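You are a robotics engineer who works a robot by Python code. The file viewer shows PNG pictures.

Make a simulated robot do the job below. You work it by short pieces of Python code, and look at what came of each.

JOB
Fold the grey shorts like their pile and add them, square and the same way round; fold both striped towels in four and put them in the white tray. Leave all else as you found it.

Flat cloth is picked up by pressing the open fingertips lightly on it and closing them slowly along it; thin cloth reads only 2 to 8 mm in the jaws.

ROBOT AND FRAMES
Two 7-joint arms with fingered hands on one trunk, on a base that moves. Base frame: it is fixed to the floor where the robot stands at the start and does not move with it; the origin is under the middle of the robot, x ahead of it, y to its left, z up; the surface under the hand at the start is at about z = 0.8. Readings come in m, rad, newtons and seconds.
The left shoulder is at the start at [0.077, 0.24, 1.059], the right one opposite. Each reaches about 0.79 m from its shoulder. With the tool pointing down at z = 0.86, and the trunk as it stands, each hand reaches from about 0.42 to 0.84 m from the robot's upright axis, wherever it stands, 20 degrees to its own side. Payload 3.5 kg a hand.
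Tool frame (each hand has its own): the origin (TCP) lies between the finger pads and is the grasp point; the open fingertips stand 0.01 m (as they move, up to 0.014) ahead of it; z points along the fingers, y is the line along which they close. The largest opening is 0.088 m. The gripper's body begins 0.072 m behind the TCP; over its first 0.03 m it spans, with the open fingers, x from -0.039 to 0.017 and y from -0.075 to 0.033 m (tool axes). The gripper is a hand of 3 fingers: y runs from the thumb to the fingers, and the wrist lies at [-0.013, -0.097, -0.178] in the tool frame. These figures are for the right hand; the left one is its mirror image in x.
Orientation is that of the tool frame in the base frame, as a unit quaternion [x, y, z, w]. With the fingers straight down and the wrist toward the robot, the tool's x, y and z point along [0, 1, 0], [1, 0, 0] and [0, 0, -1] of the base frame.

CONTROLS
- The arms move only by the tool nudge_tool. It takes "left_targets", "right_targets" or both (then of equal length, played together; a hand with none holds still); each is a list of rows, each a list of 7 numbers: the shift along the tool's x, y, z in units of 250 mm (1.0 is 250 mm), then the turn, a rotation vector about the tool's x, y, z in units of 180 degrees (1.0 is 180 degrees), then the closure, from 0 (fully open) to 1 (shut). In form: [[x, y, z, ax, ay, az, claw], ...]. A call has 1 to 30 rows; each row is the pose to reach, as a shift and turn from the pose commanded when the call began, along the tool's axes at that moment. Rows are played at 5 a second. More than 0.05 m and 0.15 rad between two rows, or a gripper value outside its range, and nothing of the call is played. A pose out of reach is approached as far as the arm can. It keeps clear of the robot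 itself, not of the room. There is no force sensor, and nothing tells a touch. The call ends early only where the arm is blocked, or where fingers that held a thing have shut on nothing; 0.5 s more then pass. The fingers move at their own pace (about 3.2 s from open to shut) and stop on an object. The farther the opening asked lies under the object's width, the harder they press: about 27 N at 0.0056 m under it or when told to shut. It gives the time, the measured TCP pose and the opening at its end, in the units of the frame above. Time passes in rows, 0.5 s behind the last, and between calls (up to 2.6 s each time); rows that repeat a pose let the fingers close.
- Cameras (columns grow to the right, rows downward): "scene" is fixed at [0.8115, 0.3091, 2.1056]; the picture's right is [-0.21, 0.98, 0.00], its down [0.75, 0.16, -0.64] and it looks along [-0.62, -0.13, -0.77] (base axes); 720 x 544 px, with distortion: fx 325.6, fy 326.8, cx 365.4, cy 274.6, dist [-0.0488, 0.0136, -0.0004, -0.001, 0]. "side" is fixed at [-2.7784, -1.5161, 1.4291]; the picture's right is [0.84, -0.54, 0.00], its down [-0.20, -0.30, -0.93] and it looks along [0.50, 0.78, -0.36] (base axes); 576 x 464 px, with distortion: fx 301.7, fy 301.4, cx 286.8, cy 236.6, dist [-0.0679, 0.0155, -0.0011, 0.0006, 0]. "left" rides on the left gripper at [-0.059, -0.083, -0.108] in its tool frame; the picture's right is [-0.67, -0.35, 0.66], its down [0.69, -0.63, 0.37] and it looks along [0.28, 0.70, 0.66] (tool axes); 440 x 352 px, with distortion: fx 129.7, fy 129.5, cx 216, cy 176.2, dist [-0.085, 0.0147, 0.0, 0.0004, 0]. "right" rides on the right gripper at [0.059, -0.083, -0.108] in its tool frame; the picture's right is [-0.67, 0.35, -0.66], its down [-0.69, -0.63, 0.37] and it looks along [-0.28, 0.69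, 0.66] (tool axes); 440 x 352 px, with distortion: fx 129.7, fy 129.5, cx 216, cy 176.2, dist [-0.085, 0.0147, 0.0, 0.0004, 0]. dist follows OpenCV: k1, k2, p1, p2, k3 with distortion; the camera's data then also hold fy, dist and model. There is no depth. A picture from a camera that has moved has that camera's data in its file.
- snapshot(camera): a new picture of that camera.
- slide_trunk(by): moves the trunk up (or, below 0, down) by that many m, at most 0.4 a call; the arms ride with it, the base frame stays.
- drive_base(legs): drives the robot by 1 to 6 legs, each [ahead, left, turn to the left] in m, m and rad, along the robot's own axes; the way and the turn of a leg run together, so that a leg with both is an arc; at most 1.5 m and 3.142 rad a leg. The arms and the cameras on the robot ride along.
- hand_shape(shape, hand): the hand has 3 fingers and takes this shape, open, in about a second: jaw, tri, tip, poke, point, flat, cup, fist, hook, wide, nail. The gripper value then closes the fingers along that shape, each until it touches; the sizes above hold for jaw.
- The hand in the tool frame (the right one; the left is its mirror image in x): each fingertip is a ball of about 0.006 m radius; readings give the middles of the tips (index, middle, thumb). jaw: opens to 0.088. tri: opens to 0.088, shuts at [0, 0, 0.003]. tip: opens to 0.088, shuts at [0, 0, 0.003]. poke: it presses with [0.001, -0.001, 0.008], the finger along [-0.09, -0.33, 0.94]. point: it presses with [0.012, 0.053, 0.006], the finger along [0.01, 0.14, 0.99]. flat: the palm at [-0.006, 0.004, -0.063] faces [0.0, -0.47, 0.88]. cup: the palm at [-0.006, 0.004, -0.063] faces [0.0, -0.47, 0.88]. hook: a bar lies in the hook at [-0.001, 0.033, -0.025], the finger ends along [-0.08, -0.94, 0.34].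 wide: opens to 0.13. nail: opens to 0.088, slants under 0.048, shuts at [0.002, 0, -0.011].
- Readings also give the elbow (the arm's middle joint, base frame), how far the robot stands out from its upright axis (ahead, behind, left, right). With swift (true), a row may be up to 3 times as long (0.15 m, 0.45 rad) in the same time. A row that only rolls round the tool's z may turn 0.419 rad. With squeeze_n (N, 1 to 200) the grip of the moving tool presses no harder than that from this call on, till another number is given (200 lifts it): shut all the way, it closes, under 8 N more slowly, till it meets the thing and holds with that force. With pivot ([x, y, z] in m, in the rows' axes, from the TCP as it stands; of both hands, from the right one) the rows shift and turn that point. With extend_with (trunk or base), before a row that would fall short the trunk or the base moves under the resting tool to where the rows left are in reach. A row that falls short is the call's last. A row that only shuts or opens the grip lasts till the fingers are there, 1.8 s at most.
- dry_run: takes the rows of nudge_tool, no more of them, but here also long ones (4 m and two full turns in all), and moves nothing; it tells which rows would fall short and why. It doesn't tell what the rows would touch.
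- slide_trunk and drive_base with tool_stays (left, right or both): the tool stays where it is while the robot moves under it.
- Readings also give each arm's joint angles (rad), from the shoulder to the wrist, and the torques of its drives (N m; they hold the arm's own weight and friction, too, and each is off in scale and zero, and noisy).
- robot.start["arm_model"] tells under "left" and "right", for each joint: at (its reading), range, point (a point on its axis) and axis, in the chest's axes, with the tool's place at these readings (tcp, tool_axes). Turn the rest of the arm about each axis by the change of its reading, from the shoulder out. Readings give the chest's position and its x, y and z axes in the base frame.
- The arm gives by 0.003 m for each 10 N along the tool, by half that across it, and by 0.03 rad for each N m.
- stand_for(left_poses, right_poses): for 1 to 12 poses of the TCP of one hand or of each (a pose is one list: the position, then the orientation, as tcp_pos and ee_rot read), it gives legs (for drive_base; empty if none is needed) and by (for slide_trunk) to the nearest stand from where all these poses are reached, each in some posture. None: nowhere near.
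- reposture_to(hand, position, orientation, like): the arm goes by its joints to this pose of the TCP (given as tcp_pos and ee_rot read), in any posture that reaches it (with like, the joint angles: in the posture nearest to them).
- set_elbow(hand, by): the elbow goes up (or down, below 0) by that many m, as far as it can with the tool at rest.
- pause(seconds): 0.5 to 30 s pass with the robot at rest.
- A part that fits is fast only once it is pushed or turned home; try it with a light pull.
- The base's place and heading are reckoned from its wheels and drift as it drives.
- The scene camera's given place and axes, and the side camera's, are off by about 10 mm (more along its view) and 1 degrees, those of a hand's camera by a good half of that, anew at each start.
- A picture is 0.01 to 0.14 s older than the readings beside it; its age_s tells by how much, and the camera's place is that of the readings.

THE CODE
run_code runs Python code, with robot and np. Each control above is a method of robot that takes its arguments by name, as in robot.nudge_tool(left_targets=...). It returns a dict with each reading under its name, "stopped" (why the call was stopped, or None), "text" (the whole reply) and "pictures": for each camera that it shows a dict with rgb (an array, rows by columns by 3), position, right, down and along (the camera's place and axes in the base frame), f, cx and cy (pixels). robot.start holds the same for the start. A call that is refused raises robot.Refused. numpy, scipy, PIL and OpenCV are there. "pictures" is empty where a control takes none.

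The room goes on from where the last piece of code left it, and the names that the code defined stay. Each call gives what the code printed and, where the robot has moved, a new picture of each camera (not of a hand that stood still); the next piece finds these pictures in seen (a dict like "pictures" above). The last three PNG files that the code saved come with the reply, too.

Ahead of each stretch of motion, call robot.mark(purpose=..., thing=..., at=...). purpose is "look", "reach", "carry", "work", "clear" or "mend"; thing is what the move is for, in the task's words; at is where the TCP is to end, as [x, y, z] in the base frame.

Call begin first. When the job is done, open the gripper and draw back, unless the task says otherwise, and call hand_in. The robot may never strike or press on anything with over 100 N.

Request:
begin()

```text
The code runs in /workdir/runs/start0.
clock: 0.0
left_tcp_pos: [0.3792, 0.4135, 1.0228]
left_ee_rot: [0.706, 0.708, -0.001, -0.001]
left_width: 0.0877
left_shape: jaw
left_fingertips: [[-0.0051, 0.0498, 0.002], [0.0091, 0.0498, 0.0029], [0.0005, -0.0499, 0.0006]]
left_joint angles: [-0.349, 1.478, 1.164, 2.234, 2.143, -1.801, 1.089]
left_joint torques: [3.02, 8.31, 4.9, -0.95, -0.17, 0.19, 0.08]
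left_elbow: [0.057, 0.542, 1.064]
right_tcp_pos: [0.486, 0.068, 1.042]
right_ee_rot: [0.707, 0.707, -0.001, 0.0]
right_width: 0.0877
right_shape: jaw
right_fingertips: [[0.0051, 0.0492, 0.0015], [-0.0081, 0.0506, 0.003], [0.0003, -0.0501, 0.0005]]
right_joint angles: [2.403, 0.62, -1.541, 1.74, -2.131, 1.682, -1.998]
right_joint torques: [10.23, 4.7, 4.25, -2.92, -0.37, -0.12, 0.05]
right_elbow: [0.352, -0.23, 1.258]
trunk travel left (down, up): [-0.148, 0.307]
robot x, y, heading: [0.0016, 0.0003, -0.003]
stands out: [0.55, 0.25, 0.61, 0.3]
chest position: [0.0473, 0.0019, 1.0645]
chest axes: [[0.9687, -0.0004, -0.2482], [0.0, 1.0, -0.0018], [0.2482, 0.0017, 0.9687]]
at 0 s; pictures: scene, right, left, side
```

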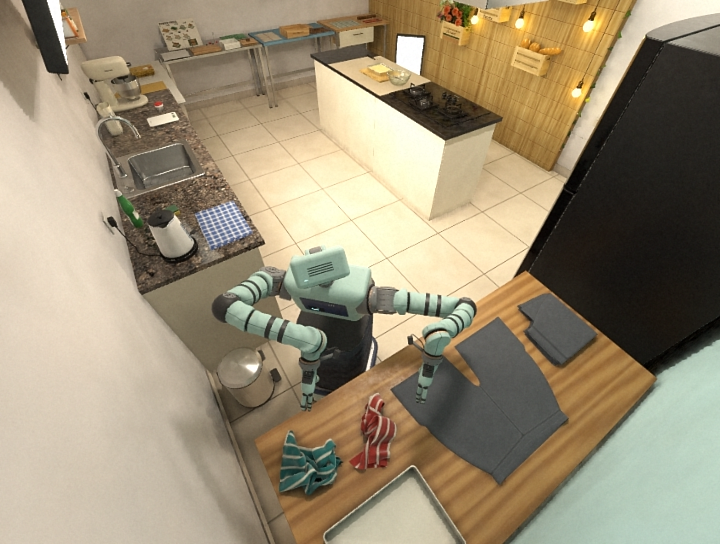

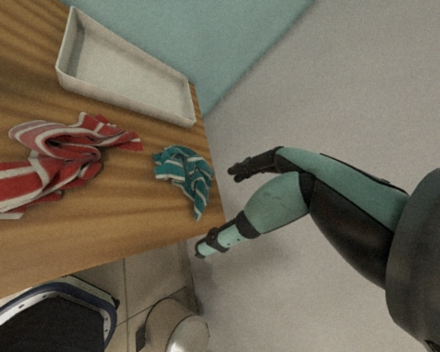

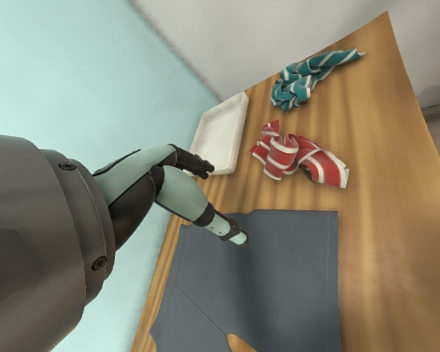

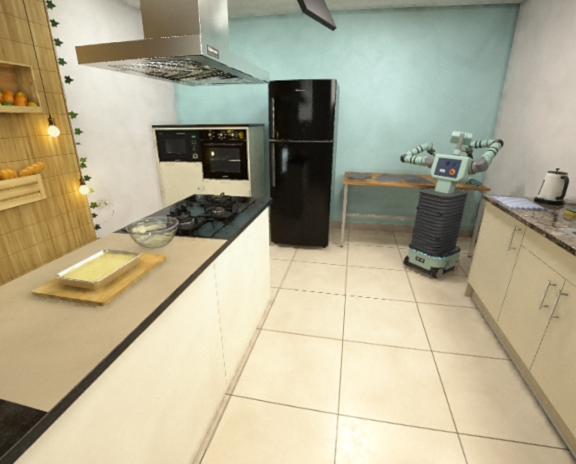

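```python
import numpy as np, cv2, pickle
from PIL import Image
S=robot.start
print(S.keys())
for k,p in S['pictures'].items():
    print(k,{a:(b if a!='rgb' else b.shape) for a,b in p.items()})
print(S['arm_model'])
im=S['pictures']['scene']['rgb']
Image.fromarray(im[250:544,230:680]).resize((1800,1176),Image.LANCZOS).save('a.png')
```

```text
dict_keys(['stopped', 'text', 'clock', 'left_tcp_pos', 'left_ee_rot', 'left_width', 'left_shape', 'left_fingertips', 'left_joint angles', 'left_joint torques', 'left_elbow', 'right_tcp_pos', 'right_ee_rot', 'right_width', 'right_shape', 'right_fingertips', 'right_joint angles', 'right_joint torques', 'right_elbow', 'trunk travel left (down, up)', 'robot x, y, heading', 'stands out', 'chest position', 'chest axes', 'pictures', 'arm_model'])
scene {'position': array([0.8115, 0.3091, 2.1056]), 'right': array([-0.206 ,  0.9786,  0.    ]), 'down': array([ 0.7549,  0.1589, -0.6363]), 'along': array([-0.6227, -0.1311, -0.7714]), 'f': 325.6, 'cx': 365.4, 'cy': 274.6, 'fy': 326.8, 'dist': array([-0.0488,  0.0136, -0.0004, -0.001 ,  0.    ]), 'model': 'radial', 'age_s': 0.02, 'rgb': (544, 720, 3)}
right {'position': array([0.4032, 0.1264, 1.1494]), 'right': array([ 0.3509, -0.6676,  0.6567]), 'down': array([-0.6299, -0.6872, -0.3619]), 'along': array([ 0.6929, -0.2866, -0.6616]), 'f': 129.7, 'cx': 216.0, 'cy': 176.2, 'fy': 129.5, 'dist': array([-0.085 ,  0.0147,  0.    ,  0.0004,  0.    ]), 'model': 'radial', 'age_s': 0.031, 'rgb': (352, 440, 3)}
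left {'position': array([0.2961, 0.3546, 1.1314]), 'right': array([-0.3479, -0.6723, -0.6535]), 'down': array([-0.6316,  0.6832, -0.3665]), 'along': array([ 0.6929,  0.2853, -0.6622]), 'f': 129.7, 'cx': 216.0, 'cy': 176.2, 'fy': 129.5, 'dist': array([-0.085 ,  0.0147,  0.    ,  0.0004,  0.    ]), 'model': 'radial', 'age_s': 0.025, 'rgb': (352, 440, 3)}
side {'position': array([-2.7784, -1.5161,  1.4291]), 'right': array([ 0.841 , -0.5411,  0.    ]), 'down': array([-0.196 , -0.3046, -0.9321]), 'along': array([ 0.5043,  0.7839, -0.3622]), 'f': 301.7, 'cx': 286.8, 'cy': 236.6, 'fy': 301.4, 'dist': array([-0.0679,  0.0155, -0.0011,  0.0006,  0.    ]), 'model': 'radial', 'age_s': 0.042, 'rgb': (464, 576, 3)}
{'left': {'at': [-0.34837, 1.47882, 1.16379, 2.23472, 2.14309, -1.80101, 1.08856], 'range': [[-1.15192, 2.96706], [-0.40143, 2.56563], [-2.56563, 2.56563], [0.03491, 2.51327], [-2.86234, 2.86234], [-2.86234, 2.86234], [-3.00197, 3.00197]], 'point': [[0.0364, 0.1711, 0.0009], [0.0296, 0.2381, 0.0021], [0.0178, 0.3275, -0.0041], [0.0093, 0.54, 0.0028], [0.073, 0.5191, 0.0715], [0.1896, 0.4218, 0.1928], [0.2326, 0.422, 0.1586]], 'axis': [[0.0013, -0.9548, -0.2972], [0.9409, 0.1019, -0.3231], [0.1306, -0.9891, 0.0685], [0.7403, 0.0513, -0.6703], [-0.5999, 0.5006, -0.6241], [-0.8682, -0.4027, -0.2899], [-0.7825, -0.0033, 0.6226]], 'slides': [False, False, False, False, False, False, False], 'tcp': [0.3279, 0.4098, 0.0449], 'tool_axes': [[-0.0022, 1.0, 0.0026], [0.9682, 0.0014, 0.2502], [0.2502, 0.003, -0.9682]]}, 'right': {'at': [2.40349, 0.61959, -1.5406, 1.73992, -2.13035, 1.68267, -1.99858], 'range': [[-1.15192, 2.96706], [-0.40143, 2.56563], [-2.56563, 2.56563], [0.03491, 2.51327], [-2.86234, 2.86234], [-2.86234, 2.86234], [-3.00197, 3.00197]], 'point': [[0.0366, -0.1749,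 0.0003], [0.0499, -0.2321, 0.0333], [0.1074, -0.2406, 0.1025], [0.247, -0.232, 0.2628], [0.2733, -0.14, 0.2693], [0.2886, 0.0512, 0.2372], [0.3316, 0.0513, 0.2029]], 'axis': [[-0.0005, -0.9559, 0.2939], [0.7418, -0.1974, -0.6409], [0.6365, -0.0937, 0.7656], [-0.7478, 0.1679, 0.6423], [0.0789, 0.9831, -0.1652], [-0.1005, 0.3611, -0.9271], [0.7818, 0.0018, -0.6235]], 'slides': [False, False, False, False, False, False, False], 'tcp': [0.4267, 0.0642, 0.0891], 'tool_axes': [[-0.0007, 1.0, 0.002], [0.9685, 0.0002, 0.2491], [0.2491, 0.0021, -0.9685]]}}
at 0 s; pictures: a.png
```

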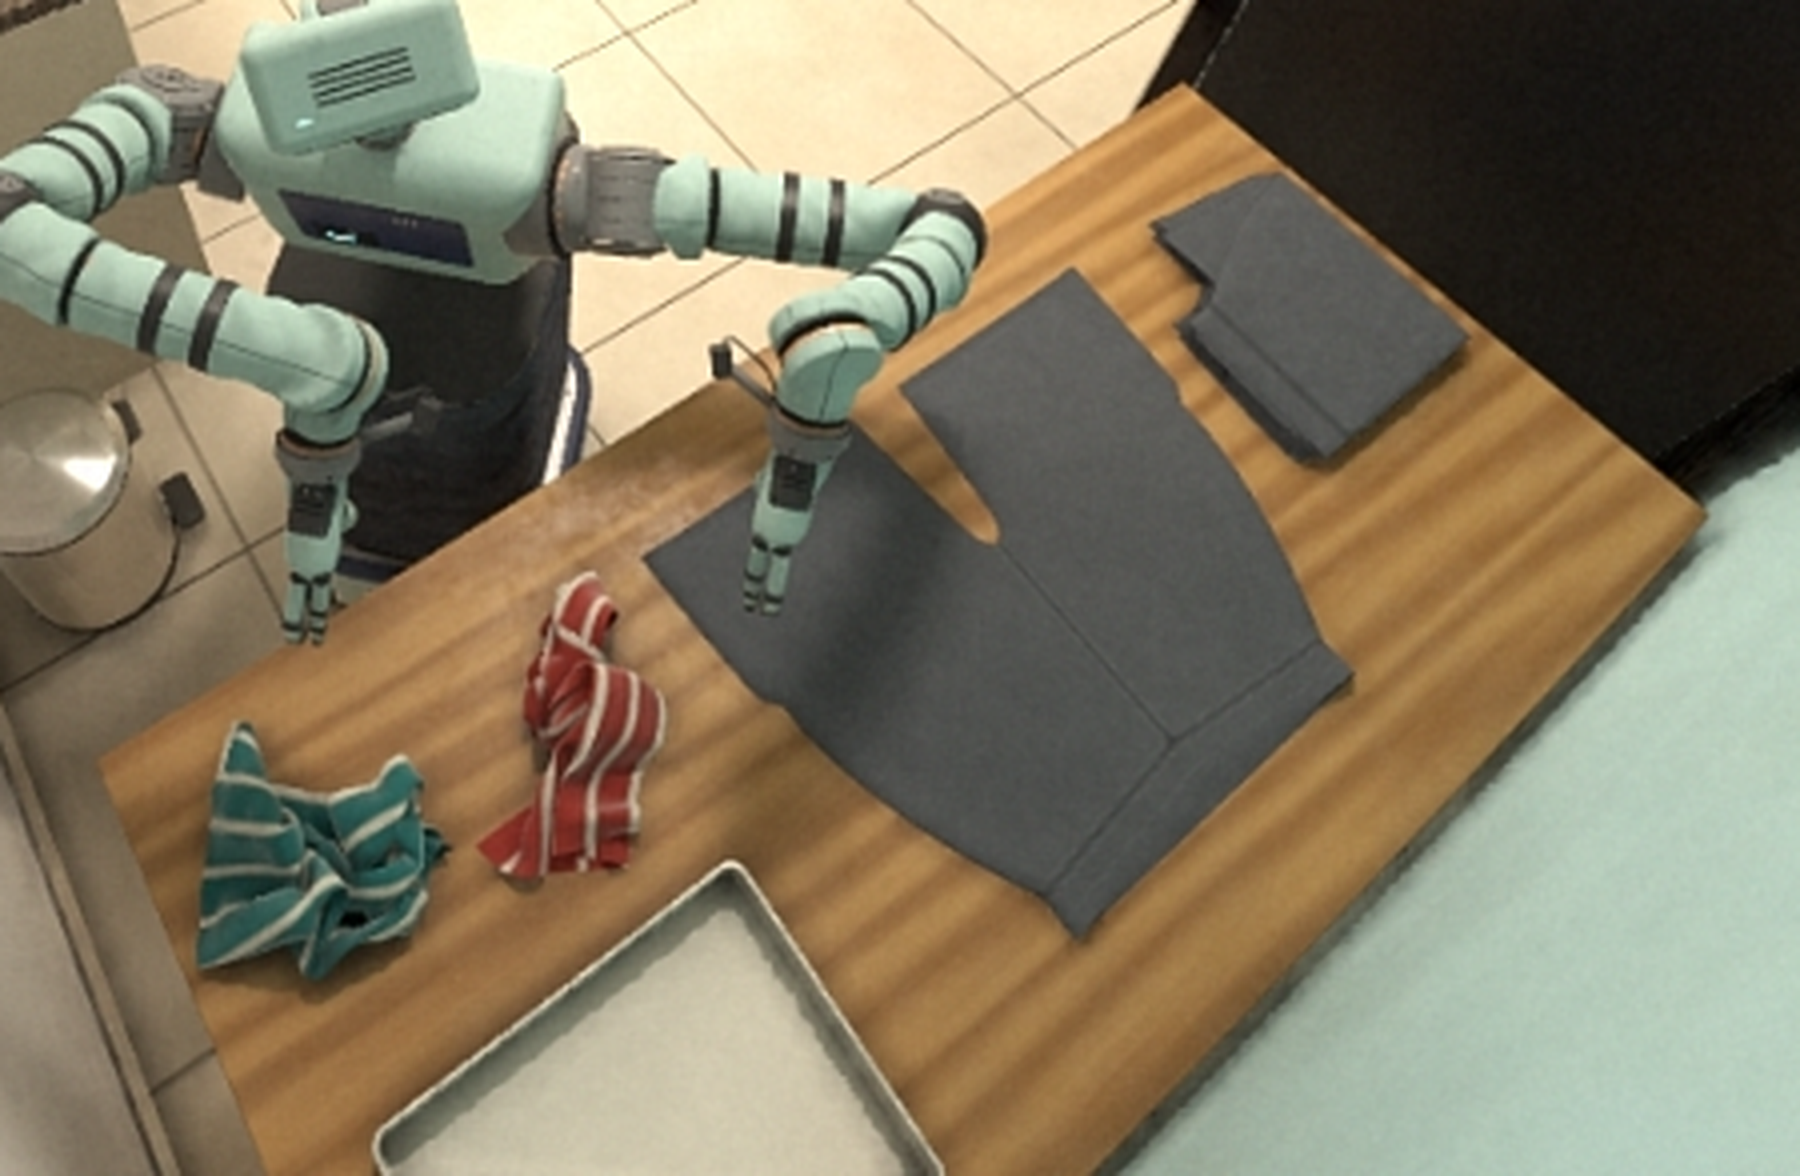

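```python
from scipy.spatial.transform import Rotation as Rot, Slerp
from PIL import ImageDraw
def camK(p): return np.array([[p['f'],0,p['cx']],[0,p.get('fy',p['f']),p['cy']],[0,0,1.]])
def camR(p): return np.array([p['right'],p['down'],p['along']],float)
def proj(p,P):
    P=np.asarray(P,float); sh=P.shape[:-1]
    c=(P.reshape(-1,3)-p['position'])@camR(p).T
    x=c[:,0]/c[:,2]; y=c[:,1]/c[:,2]
    k1,k2,p1,p2,k3=p['dist']; r2=x*x+y*y
    f=1+k1*r2+k2*r2*r2+k3*r2**3
    xd=x*f+2*p1*x*y+p2*(r2+2*x*x); yd=y*f+p1*(r2+2*y*y)+2*p2*x*y
    uv=np.stack([p['f']*xd+p['cx'],p['fy']*yd+p['cy']],-1)
    uv[c[:,2]<=0.005]=-1e4
    return uv.reshape(sh+(2,))
def ray(p,u,v):
    xd=(u-p['cx'])/p['f']; yd=(v-p['cy'])/p['fy']; x,y=xd,yd
    k1,k2,p1,p2,k3=p['dist']
    for i in range(200):
        r2=x*x+y*y; f=1+k1*r2+k2*r2*r2+k3*r2**3
        x=(xd-(2*p1*x*y+p2*(r2+2*x*x)))/f; y=(yd-(p1*(r2+2*y*y)+2*p2*x*y))/f
    d=np.array([x,y,1.])@camR(p); return d/np.linalg.norm(d)
def bp(p,u,v,z):
    d=ray(p,u,v); t=(z-p['position'][2])/d[2]; return p['position']+t*d
def tri(obs):
    A=np.zeros((3,3));b=np.zeros(3)
    for p,u,v in obs:
        d=ray(p,u,v);M=np.eye(3)-np.outer(d,d);A+=M;b+=M@p['position']
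    X=np.linalg.solve(A,b)
    return X,[np.round(proj(p,X)-[u,v],1) for p,u,v in obs]
sc=S['pictures']['scene']
for n,(u,v) in dict(c1=(255.5,441),c2=(526,271),c3=(656,379),f1=(505,543)).items():
    print(n,bp(sc,u,v,0.8))
L=S['pictures']['left'];Rr=S['pictures']['right']
print(tri([(sc,255.5,441),(L,388,11)]))
print(tri([(sc,390.7,389),(L,338,211)]))
print(tri([(sc,290.5,430.5),(L,366,53),(Rr,197,220)]))
for k in ['left','right']:
    Image.fromarray(S['pictures'][k]['rgb']).resize((1320,1056),Image.LANCZOS).save(k+'.png')
Image.fromarray(S['pictures']['side']['rgb'][110:300,320:576]).resize((1536,1140),Image.LANCZOS).save('side.png')
```

```text
c1 [ 0.62042508 -0.14661956  0.8       ]
c2 [-0.44218247  0.91735633  0.8       ]
c3 [0.06332728 1.41093018 0.8       ]
f1 [0.74028621 0.7464958  0.8       ]
(array([ 0.62000423, -0.14722626,  0.79916819]), [array([-0.1, -0.1]), array([-0.3,  0.3])])
(array([0.32989973, 0.31109652, 0.81937439]), [array([-0., -0.]), array([-0., -0.])])
(array([ 0.56138793, -0.03092942,  0.81153927]), [array([-0.6,  0.3]), array([ 0.1, -1.7]), array([-1.8,  0.4])])
at 0 s; pictures: left.png, right.png, side.png
```

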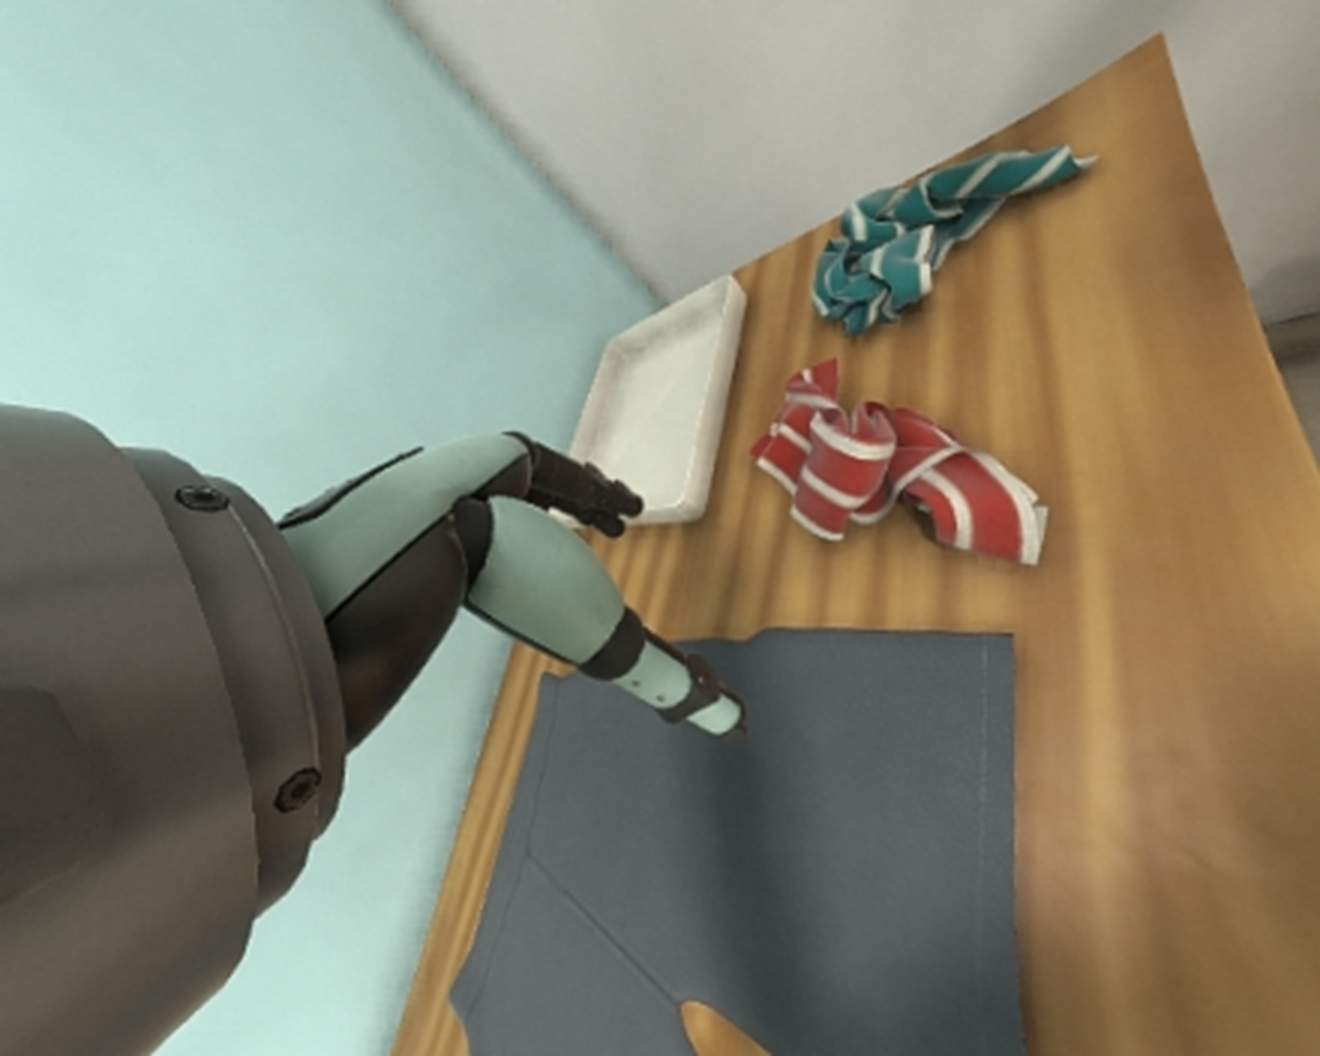

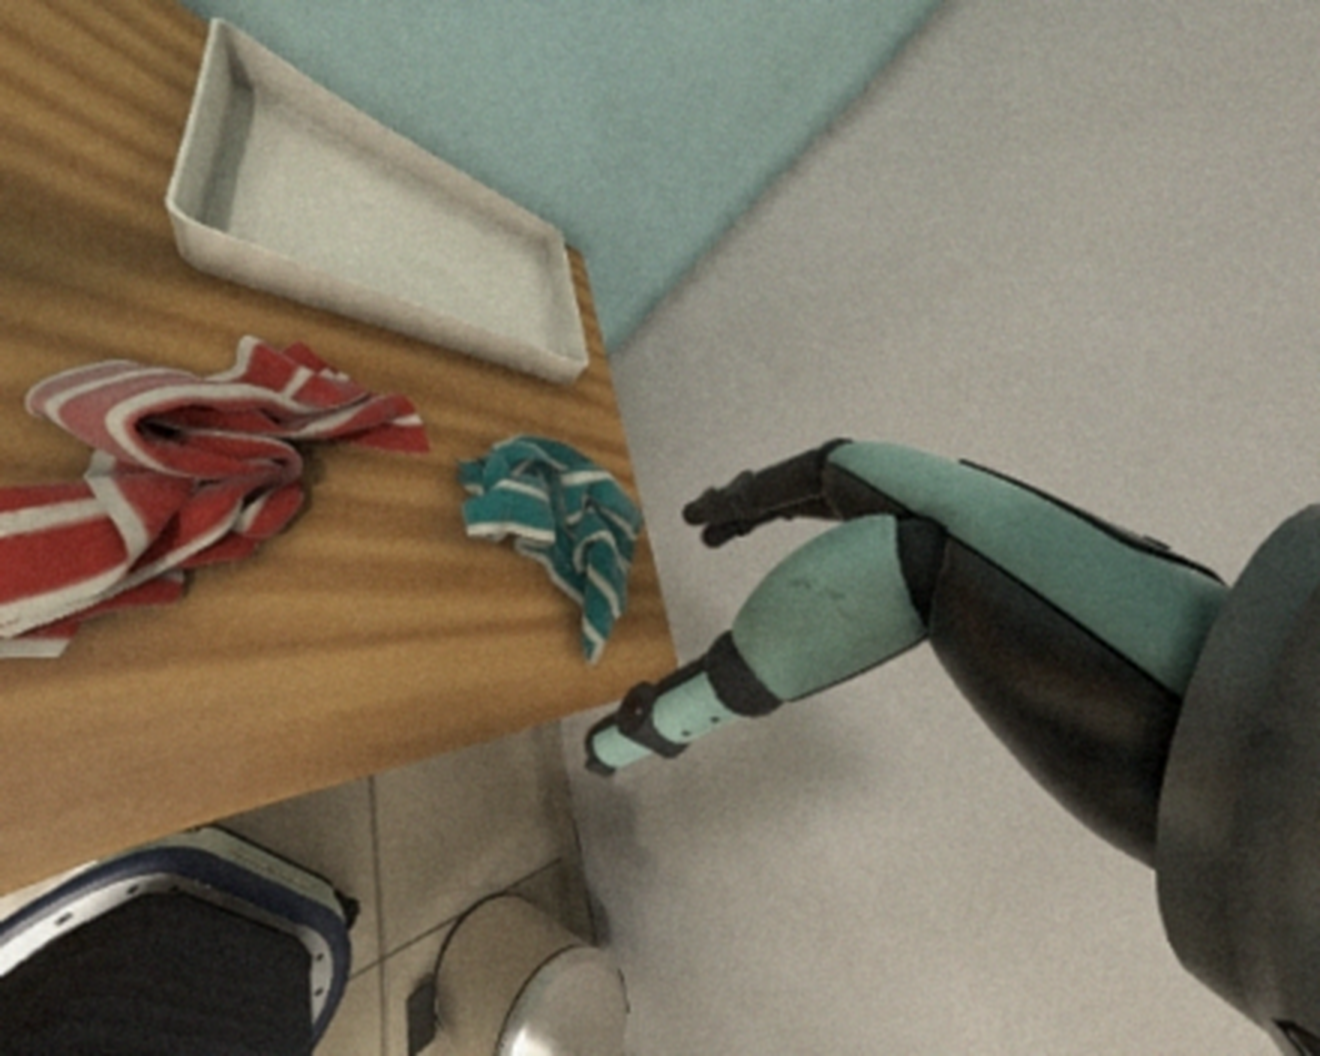

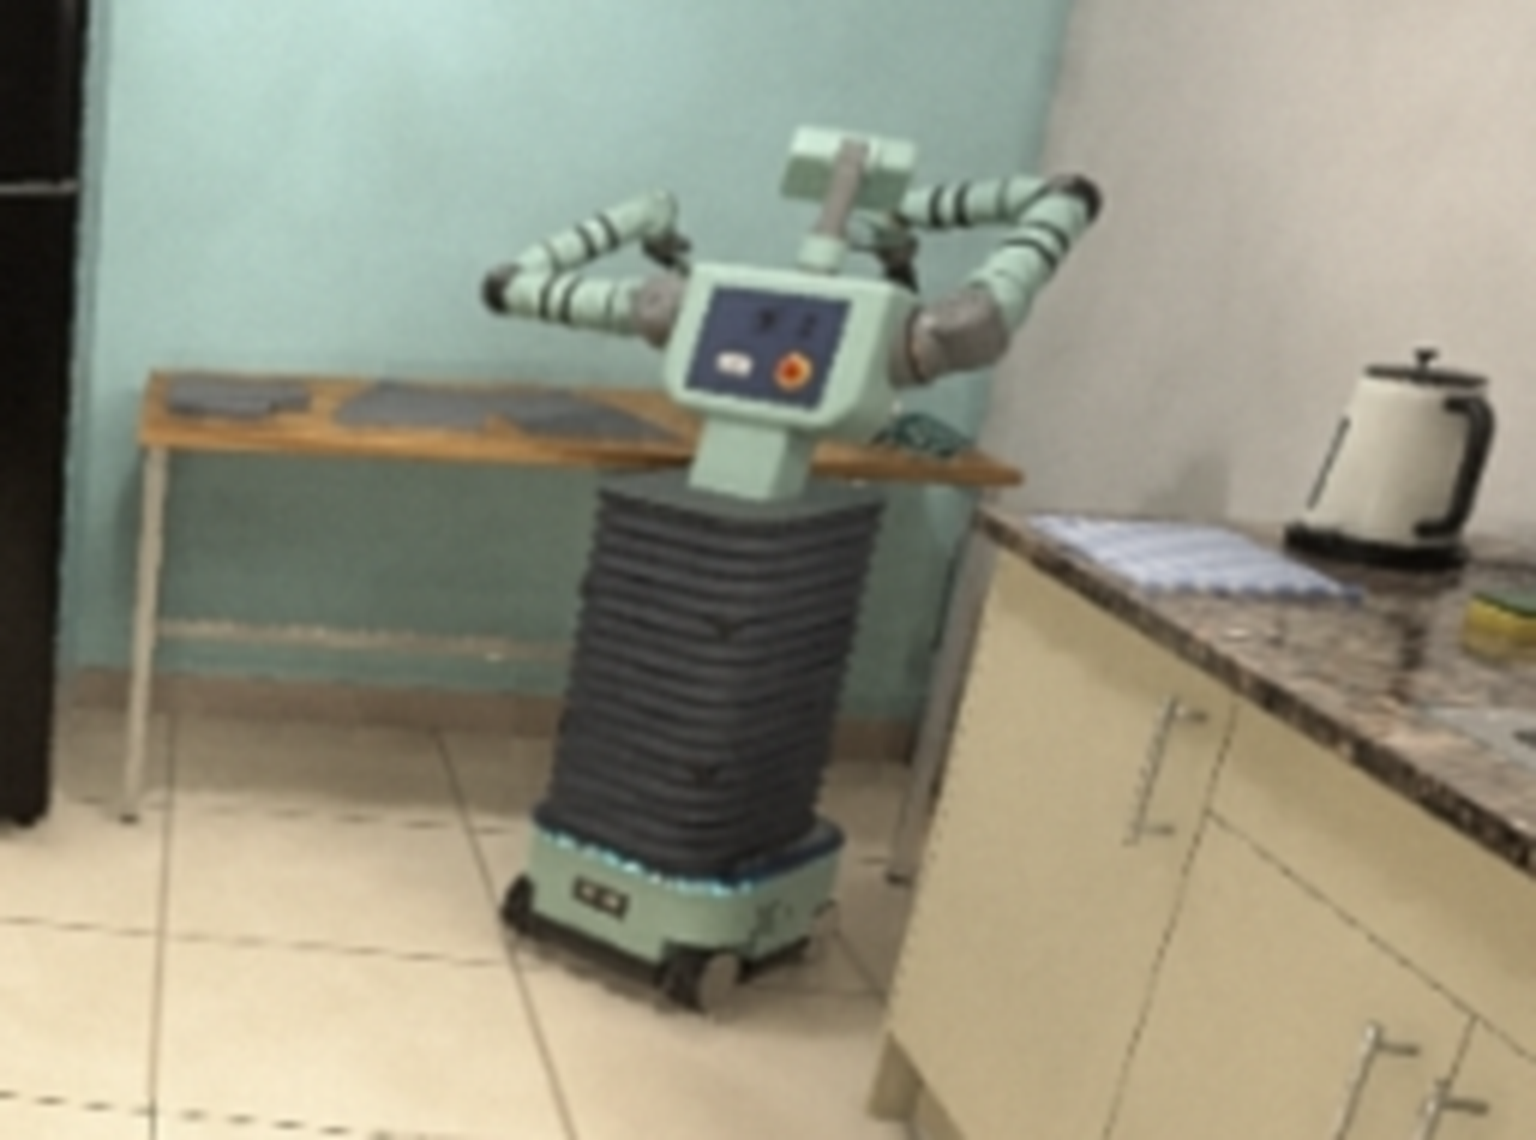

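```python
TH=np.deg2rad(45.0)
RT=Rot.from_euler('z',TH).as_matrix()  # table->base
def T2B(P): return np.asarray(P,float)@RT.T
def B2T(P): return np.asarray(P,float)@RT
def ortho(p,xr,yr,z=0.8,ppm=1000,grid=0.05,name=None,gain=1.0,marks=None,gamma=1.0):
    # view as the robot facing the table: up = +X, left = +Y
    H=int(round((xr[1]-xr[0])*ppm));W=int(round((yr[1]-yr[0])*ppm))
    X=xr[1]-(np.arange(H)+.5)/ppm;Y=yr[1]-(np.arange(W)+.5)/ppm
    XX,YY=np.meshgrid(X,Y,indexing='ij')
    P=T2B(np.stack([XX,YY,np.full_like(XX,z)],-1))
    uv=proj(p,P).astype(np.float32)
    c=(P-p['position'])@camR(p).T
    bad=(np.hypot(c[...,0],c[...,1])>2.6*c[...,2])
    uv[bad]=-100
    im=cv2.remap(p['rgb'],uv[...,0],uv[...,1],cv2.INTER_CUBIC)
    im=np.clip(255*(im/255.*gain)**gamma,0,255).astype(np.uint8)
    raw=im.copy()
    I=Image.fromarray(im);d=ImageDraw.Draw(I,'RGBA')
    if grid:
        for x in np.arange(np.ceil(xr[0]/grid-1e-6)*grid,xr[1],grid):
            r=(xr[1]-x)*ppm; d.line([(0,r),(W,r)],fill=(255,255,0,50)); d.text((2,r-11),'%.2f'%x,fill=(255,255,0,255))
        for y in np.arange(np.ceil(yr[0]/grid-1e-6)*grid,yr[1],grid):
            c=(yr[1]-y)*ppm; d.line([(c,0),(c,H)],fill=(255,255,0,50)); d.text((c+2,2),'%.2f'%y,fill=(255,255,0,255))
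    if marks is not None:
        for m in marks:
            r=(xr[1]-m[0])*ppm;c=(yr[1]-m[1])*ppm; d.ellipse([c-4,r-4,c+4,r+4],outline=(255,0,255,255),width=2)
    if name: I.save(name)
    return I if name or grid else raw
ortho(sc,(0.25,1.1),(-0.62,1.02),ppm=1100,name='a.png');
ortho(L,(0.25,1.1),(-0.62,0.5),ppm=1100,name='left.png');
ortho(Rr,(0.25,1.1),(-0.62,0.5),ppm=1100,name='right.png');
```

```text
at 0 s; pictures: a.png, left.png, right.png
```

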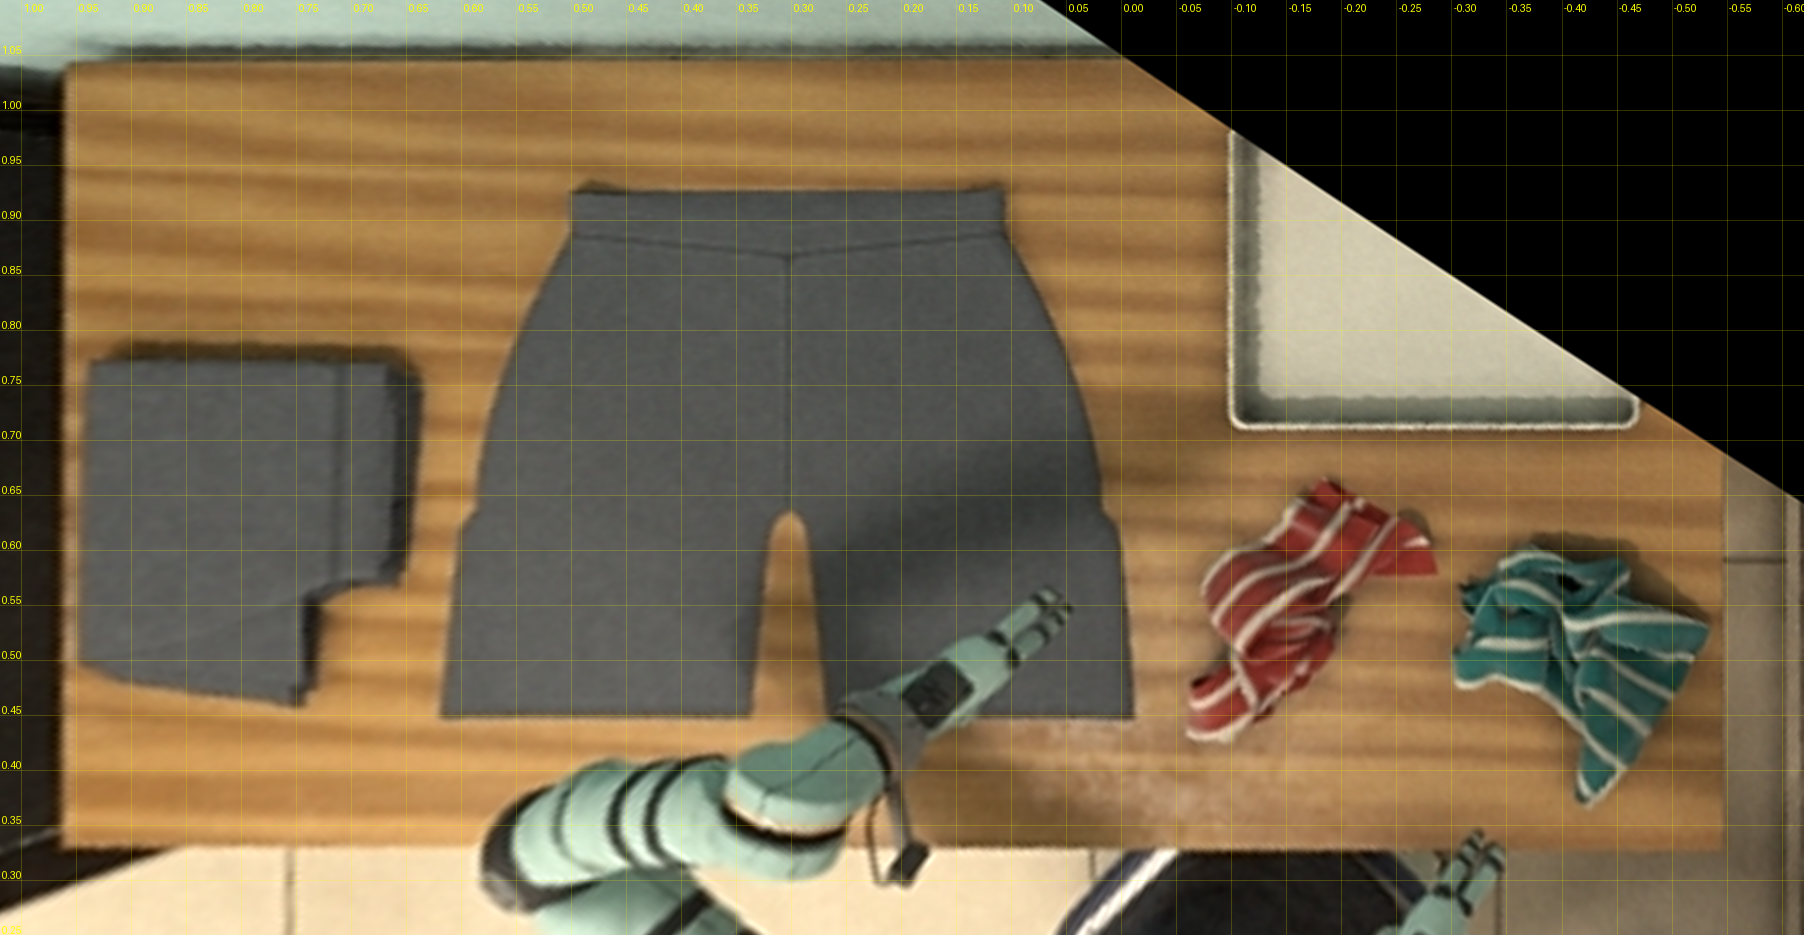

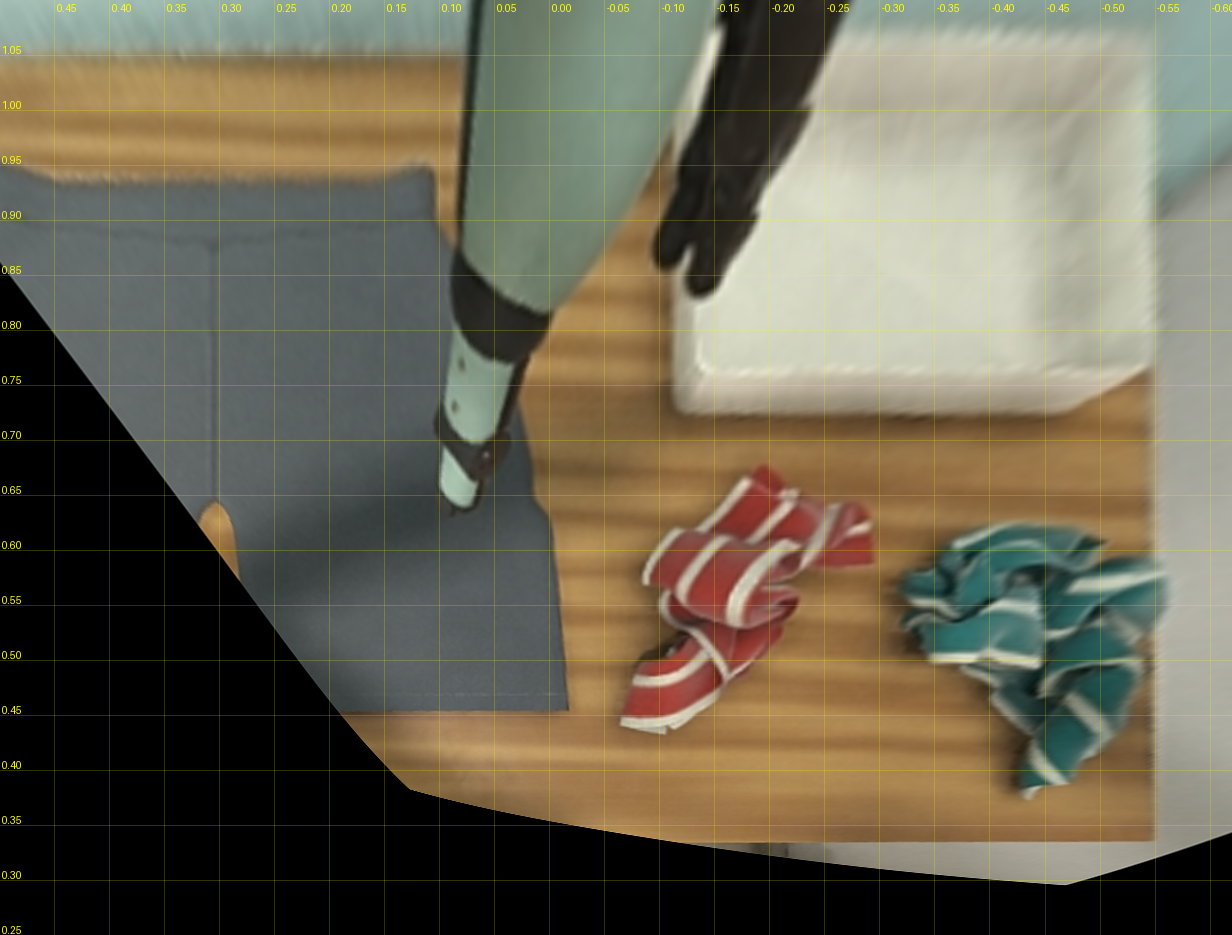

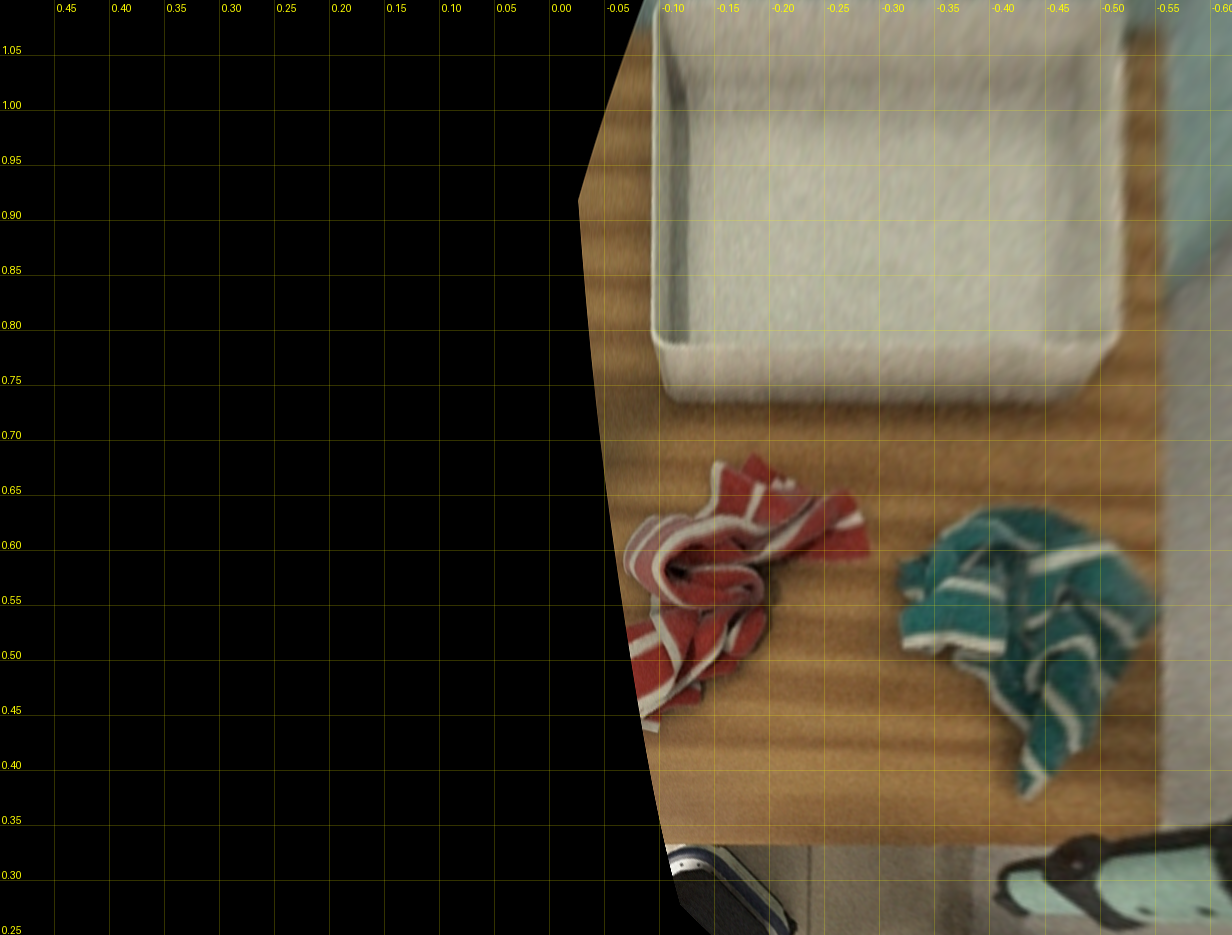

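```python
def snap(cam,n=1):
    ims=[]
    for i in range(n):
        r=robot.snapshot(camera=cam); p=r['pictures'][cam]; ims.append(p['rgb'].astype(np.float32))
    p=dict(p); p['rgb']=np.clip(np.mean(ims,0)+.5,0,255).astype(np.uint8); p['f32']=np.mean(ims,0); return p
sc0=snap('scene',10)
im=sc0['f32'][280:375,505:605]
im=np.clip((im-20)*2.6,0,255).astype(np.uint8)
Image.fromarray(im).resize((1300,1235),Image.BICUBIC).save('a.png')
q=dict(sc0); q['rgb']=np.clip((sc0['f32']-20)*2.6,0,255).astype(np.uint8)
ortho(q,(0.4,0.85),(0.58,1.0),z=0.82,ppm=2600,name='b.png');
sd=snap('side',8)
Image.fromarray(sd['rgb'][162:192,338:400]).resize((1550,750),Image.BICUBIC).save('c.png')
```

```text
at 0 s; pictures: a.png, b.png, c.png
```

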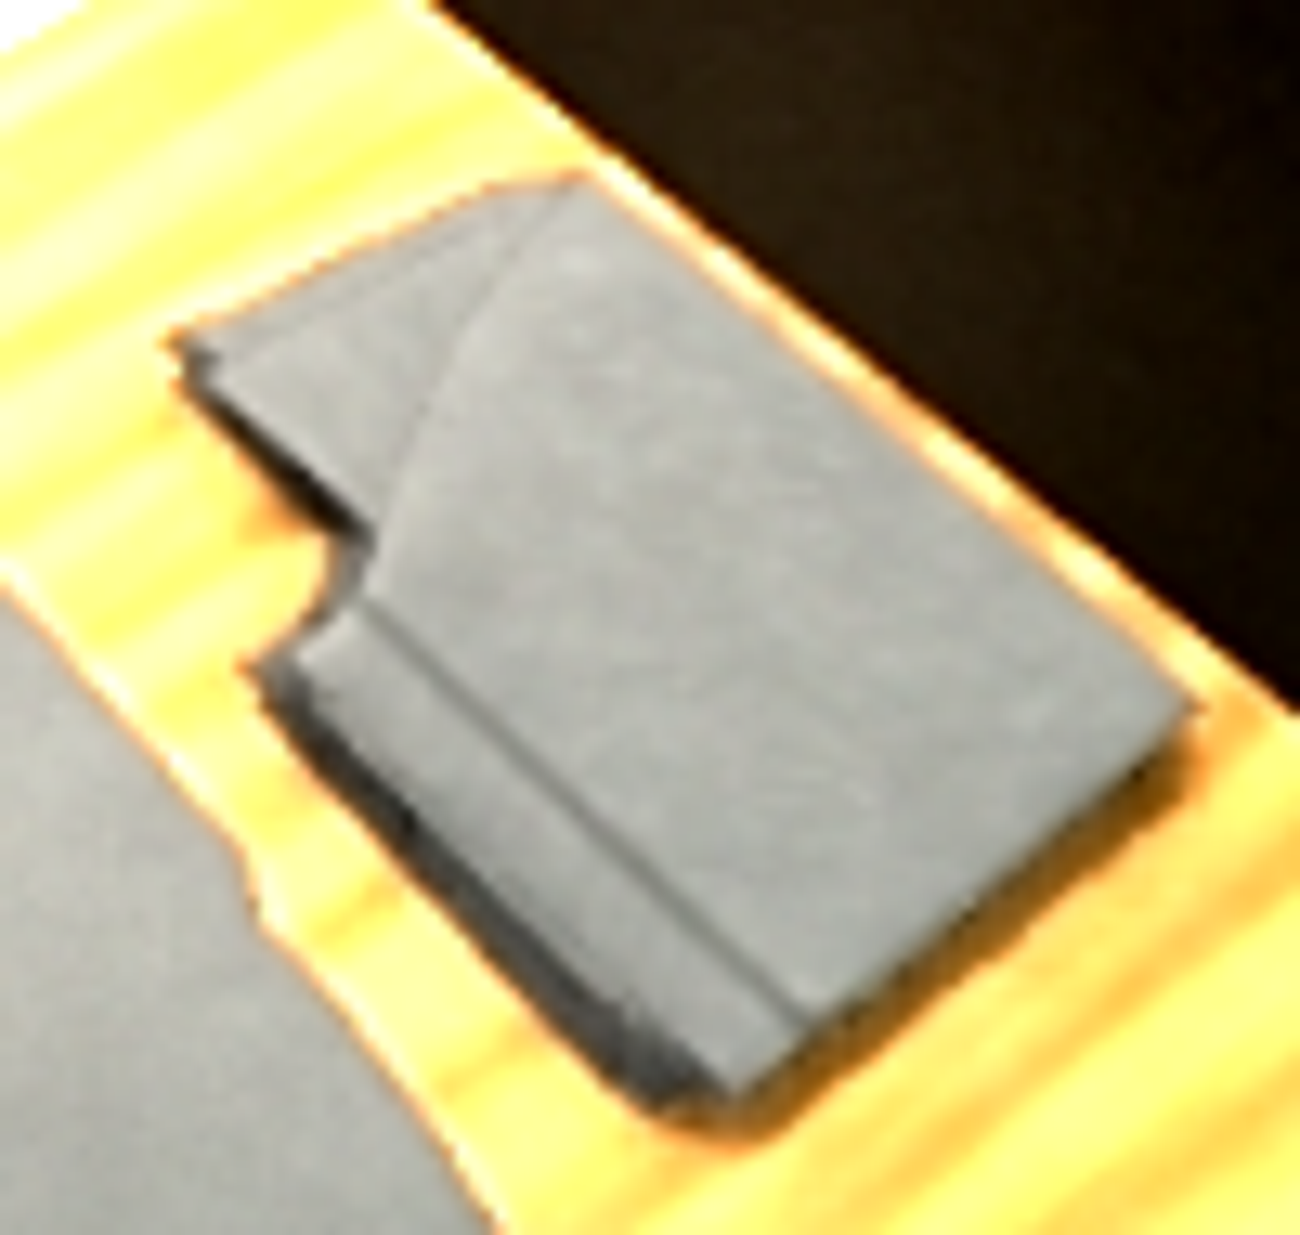

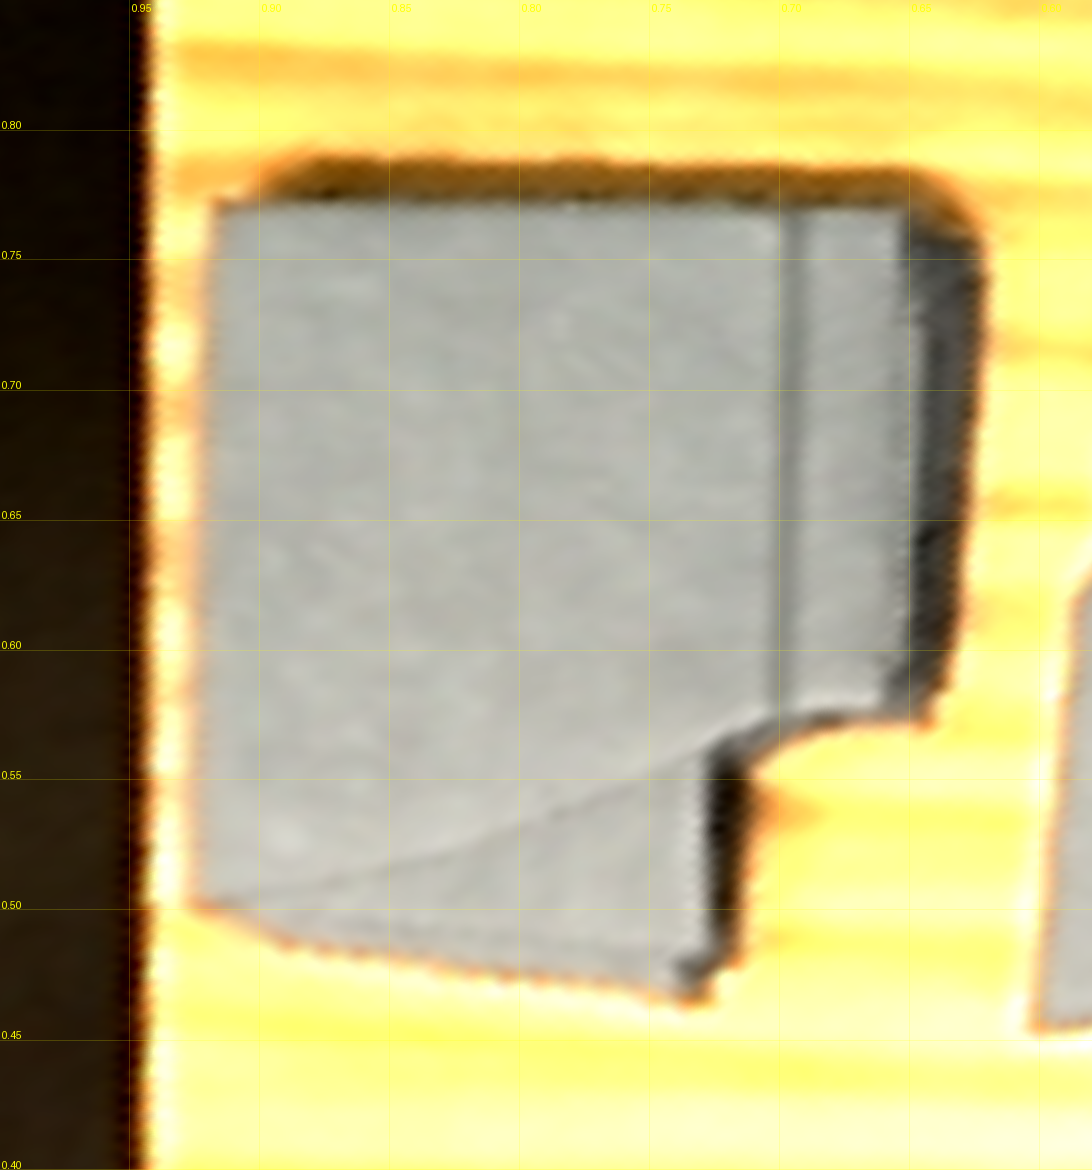

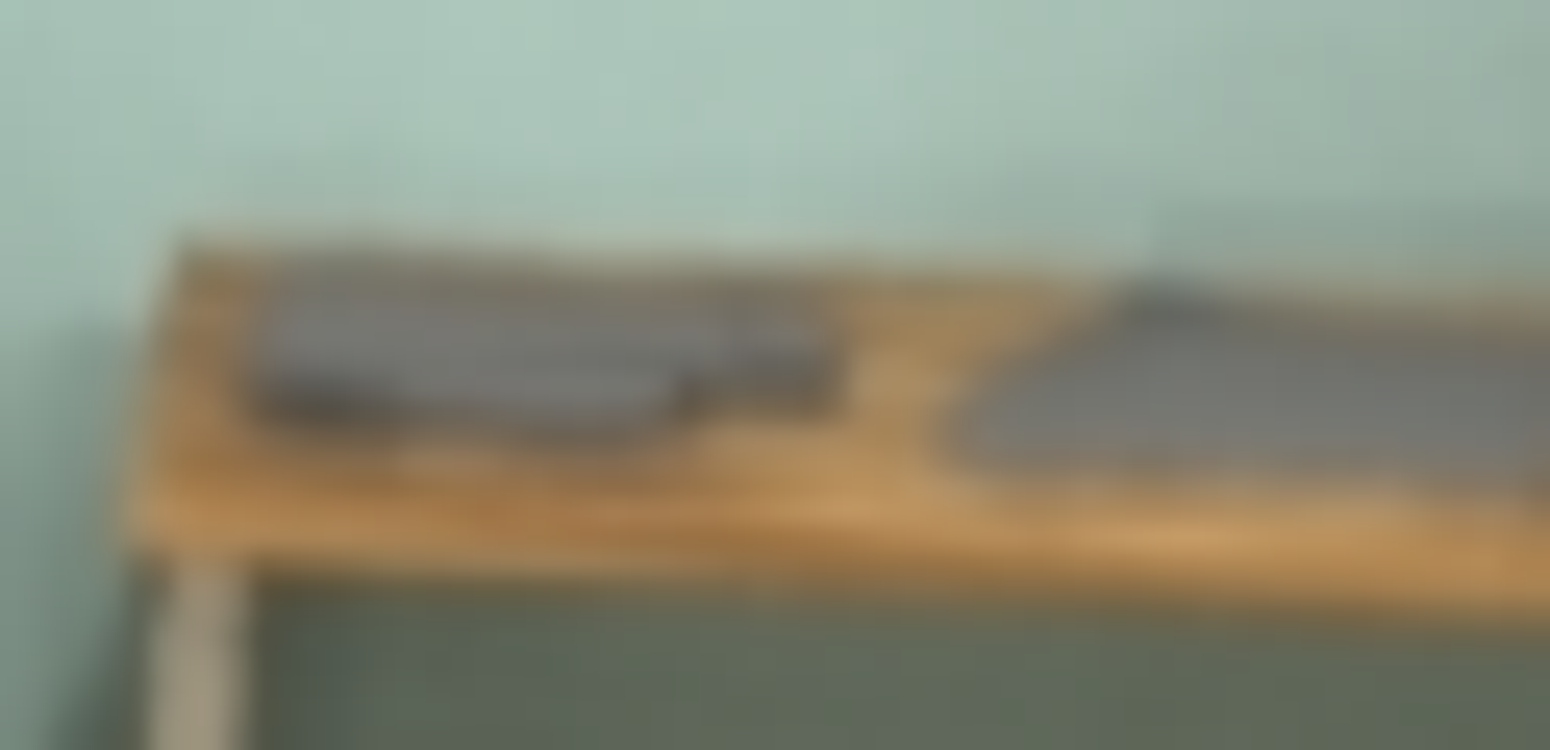

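```python
Image.fromarray(np.clip(255*(sc0['f32'][230:420,190:420]/255)**0.6,0,255).astype(np.uint8)).resize((1380,1140),Image.BICUBIC).save('a.png')
Image.fromarray(np.clip(255*(sd['f32'][120:290,380:520]/255)**0.7,0,255).astype(np.uint8)).resize((1120,1360),Image.BICUBIC).save('b.png')
def toolR(yaw=0,pitch=0,roll=0):
    # table frame. yaw: direction of tool y (thumb->fingers) from +X, deg; pitch>0: fingers lean along +y; roll>0: fingers lean to the tool's +x
    R0=np.array([[0,1,0],[1,0,0],[0,0,-1.]]).T
    return Rot.from_euler('z',yaw,degrees=True).as_matrix()@R0@Rot.from_euler('x',-pitch,degrees=True).as_matrix()@Rot.from_euler('y',roll,degrees=True).as_matrix()
def poseB(P,R): return list(T2B(P))+list(Rot.from_matrix(RT@R).as_quat())
print(toolR(0,20)[:,2])
r=robot.stand_for(left_poses=[poseB([0.9,0.49,0.81],toolR(0))]);print(r['text'])
r=robot.stand_for(left_poses=[poseB([0.9,0.12,0.81],toolR(-30)),poseB([0.9,0.49,0.81],toolR(0))]);print(r['text'])
r=robot.stand_for(left_poses=[poseB([0.9,0.12,0.81],toolR(-30))],right_poses=[poseB([0.47,0.0,0.81],toolR(-30))]);print(r['text'])
print(r)
```

```text
[ 0.34202014  0.         -0.93969262]
legs: [[0.075, 0.225, 0.0]]
by: 0.0
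legs: [[0.075, 0.225, 0.0]]
by: 0.0
legs: [[0.0, 0.225, 0.0]]
by: 0.0
{'stopped': None, 'text': 'legs: [[0.0, 0.225, 0.0]]\nby: 0.0', 'legs': [[0.0, 0.225, 0.0]], 'by': 0.0, 'pictures': {}}
at 0 s; pictures: scene, side, a.png, b.png
```

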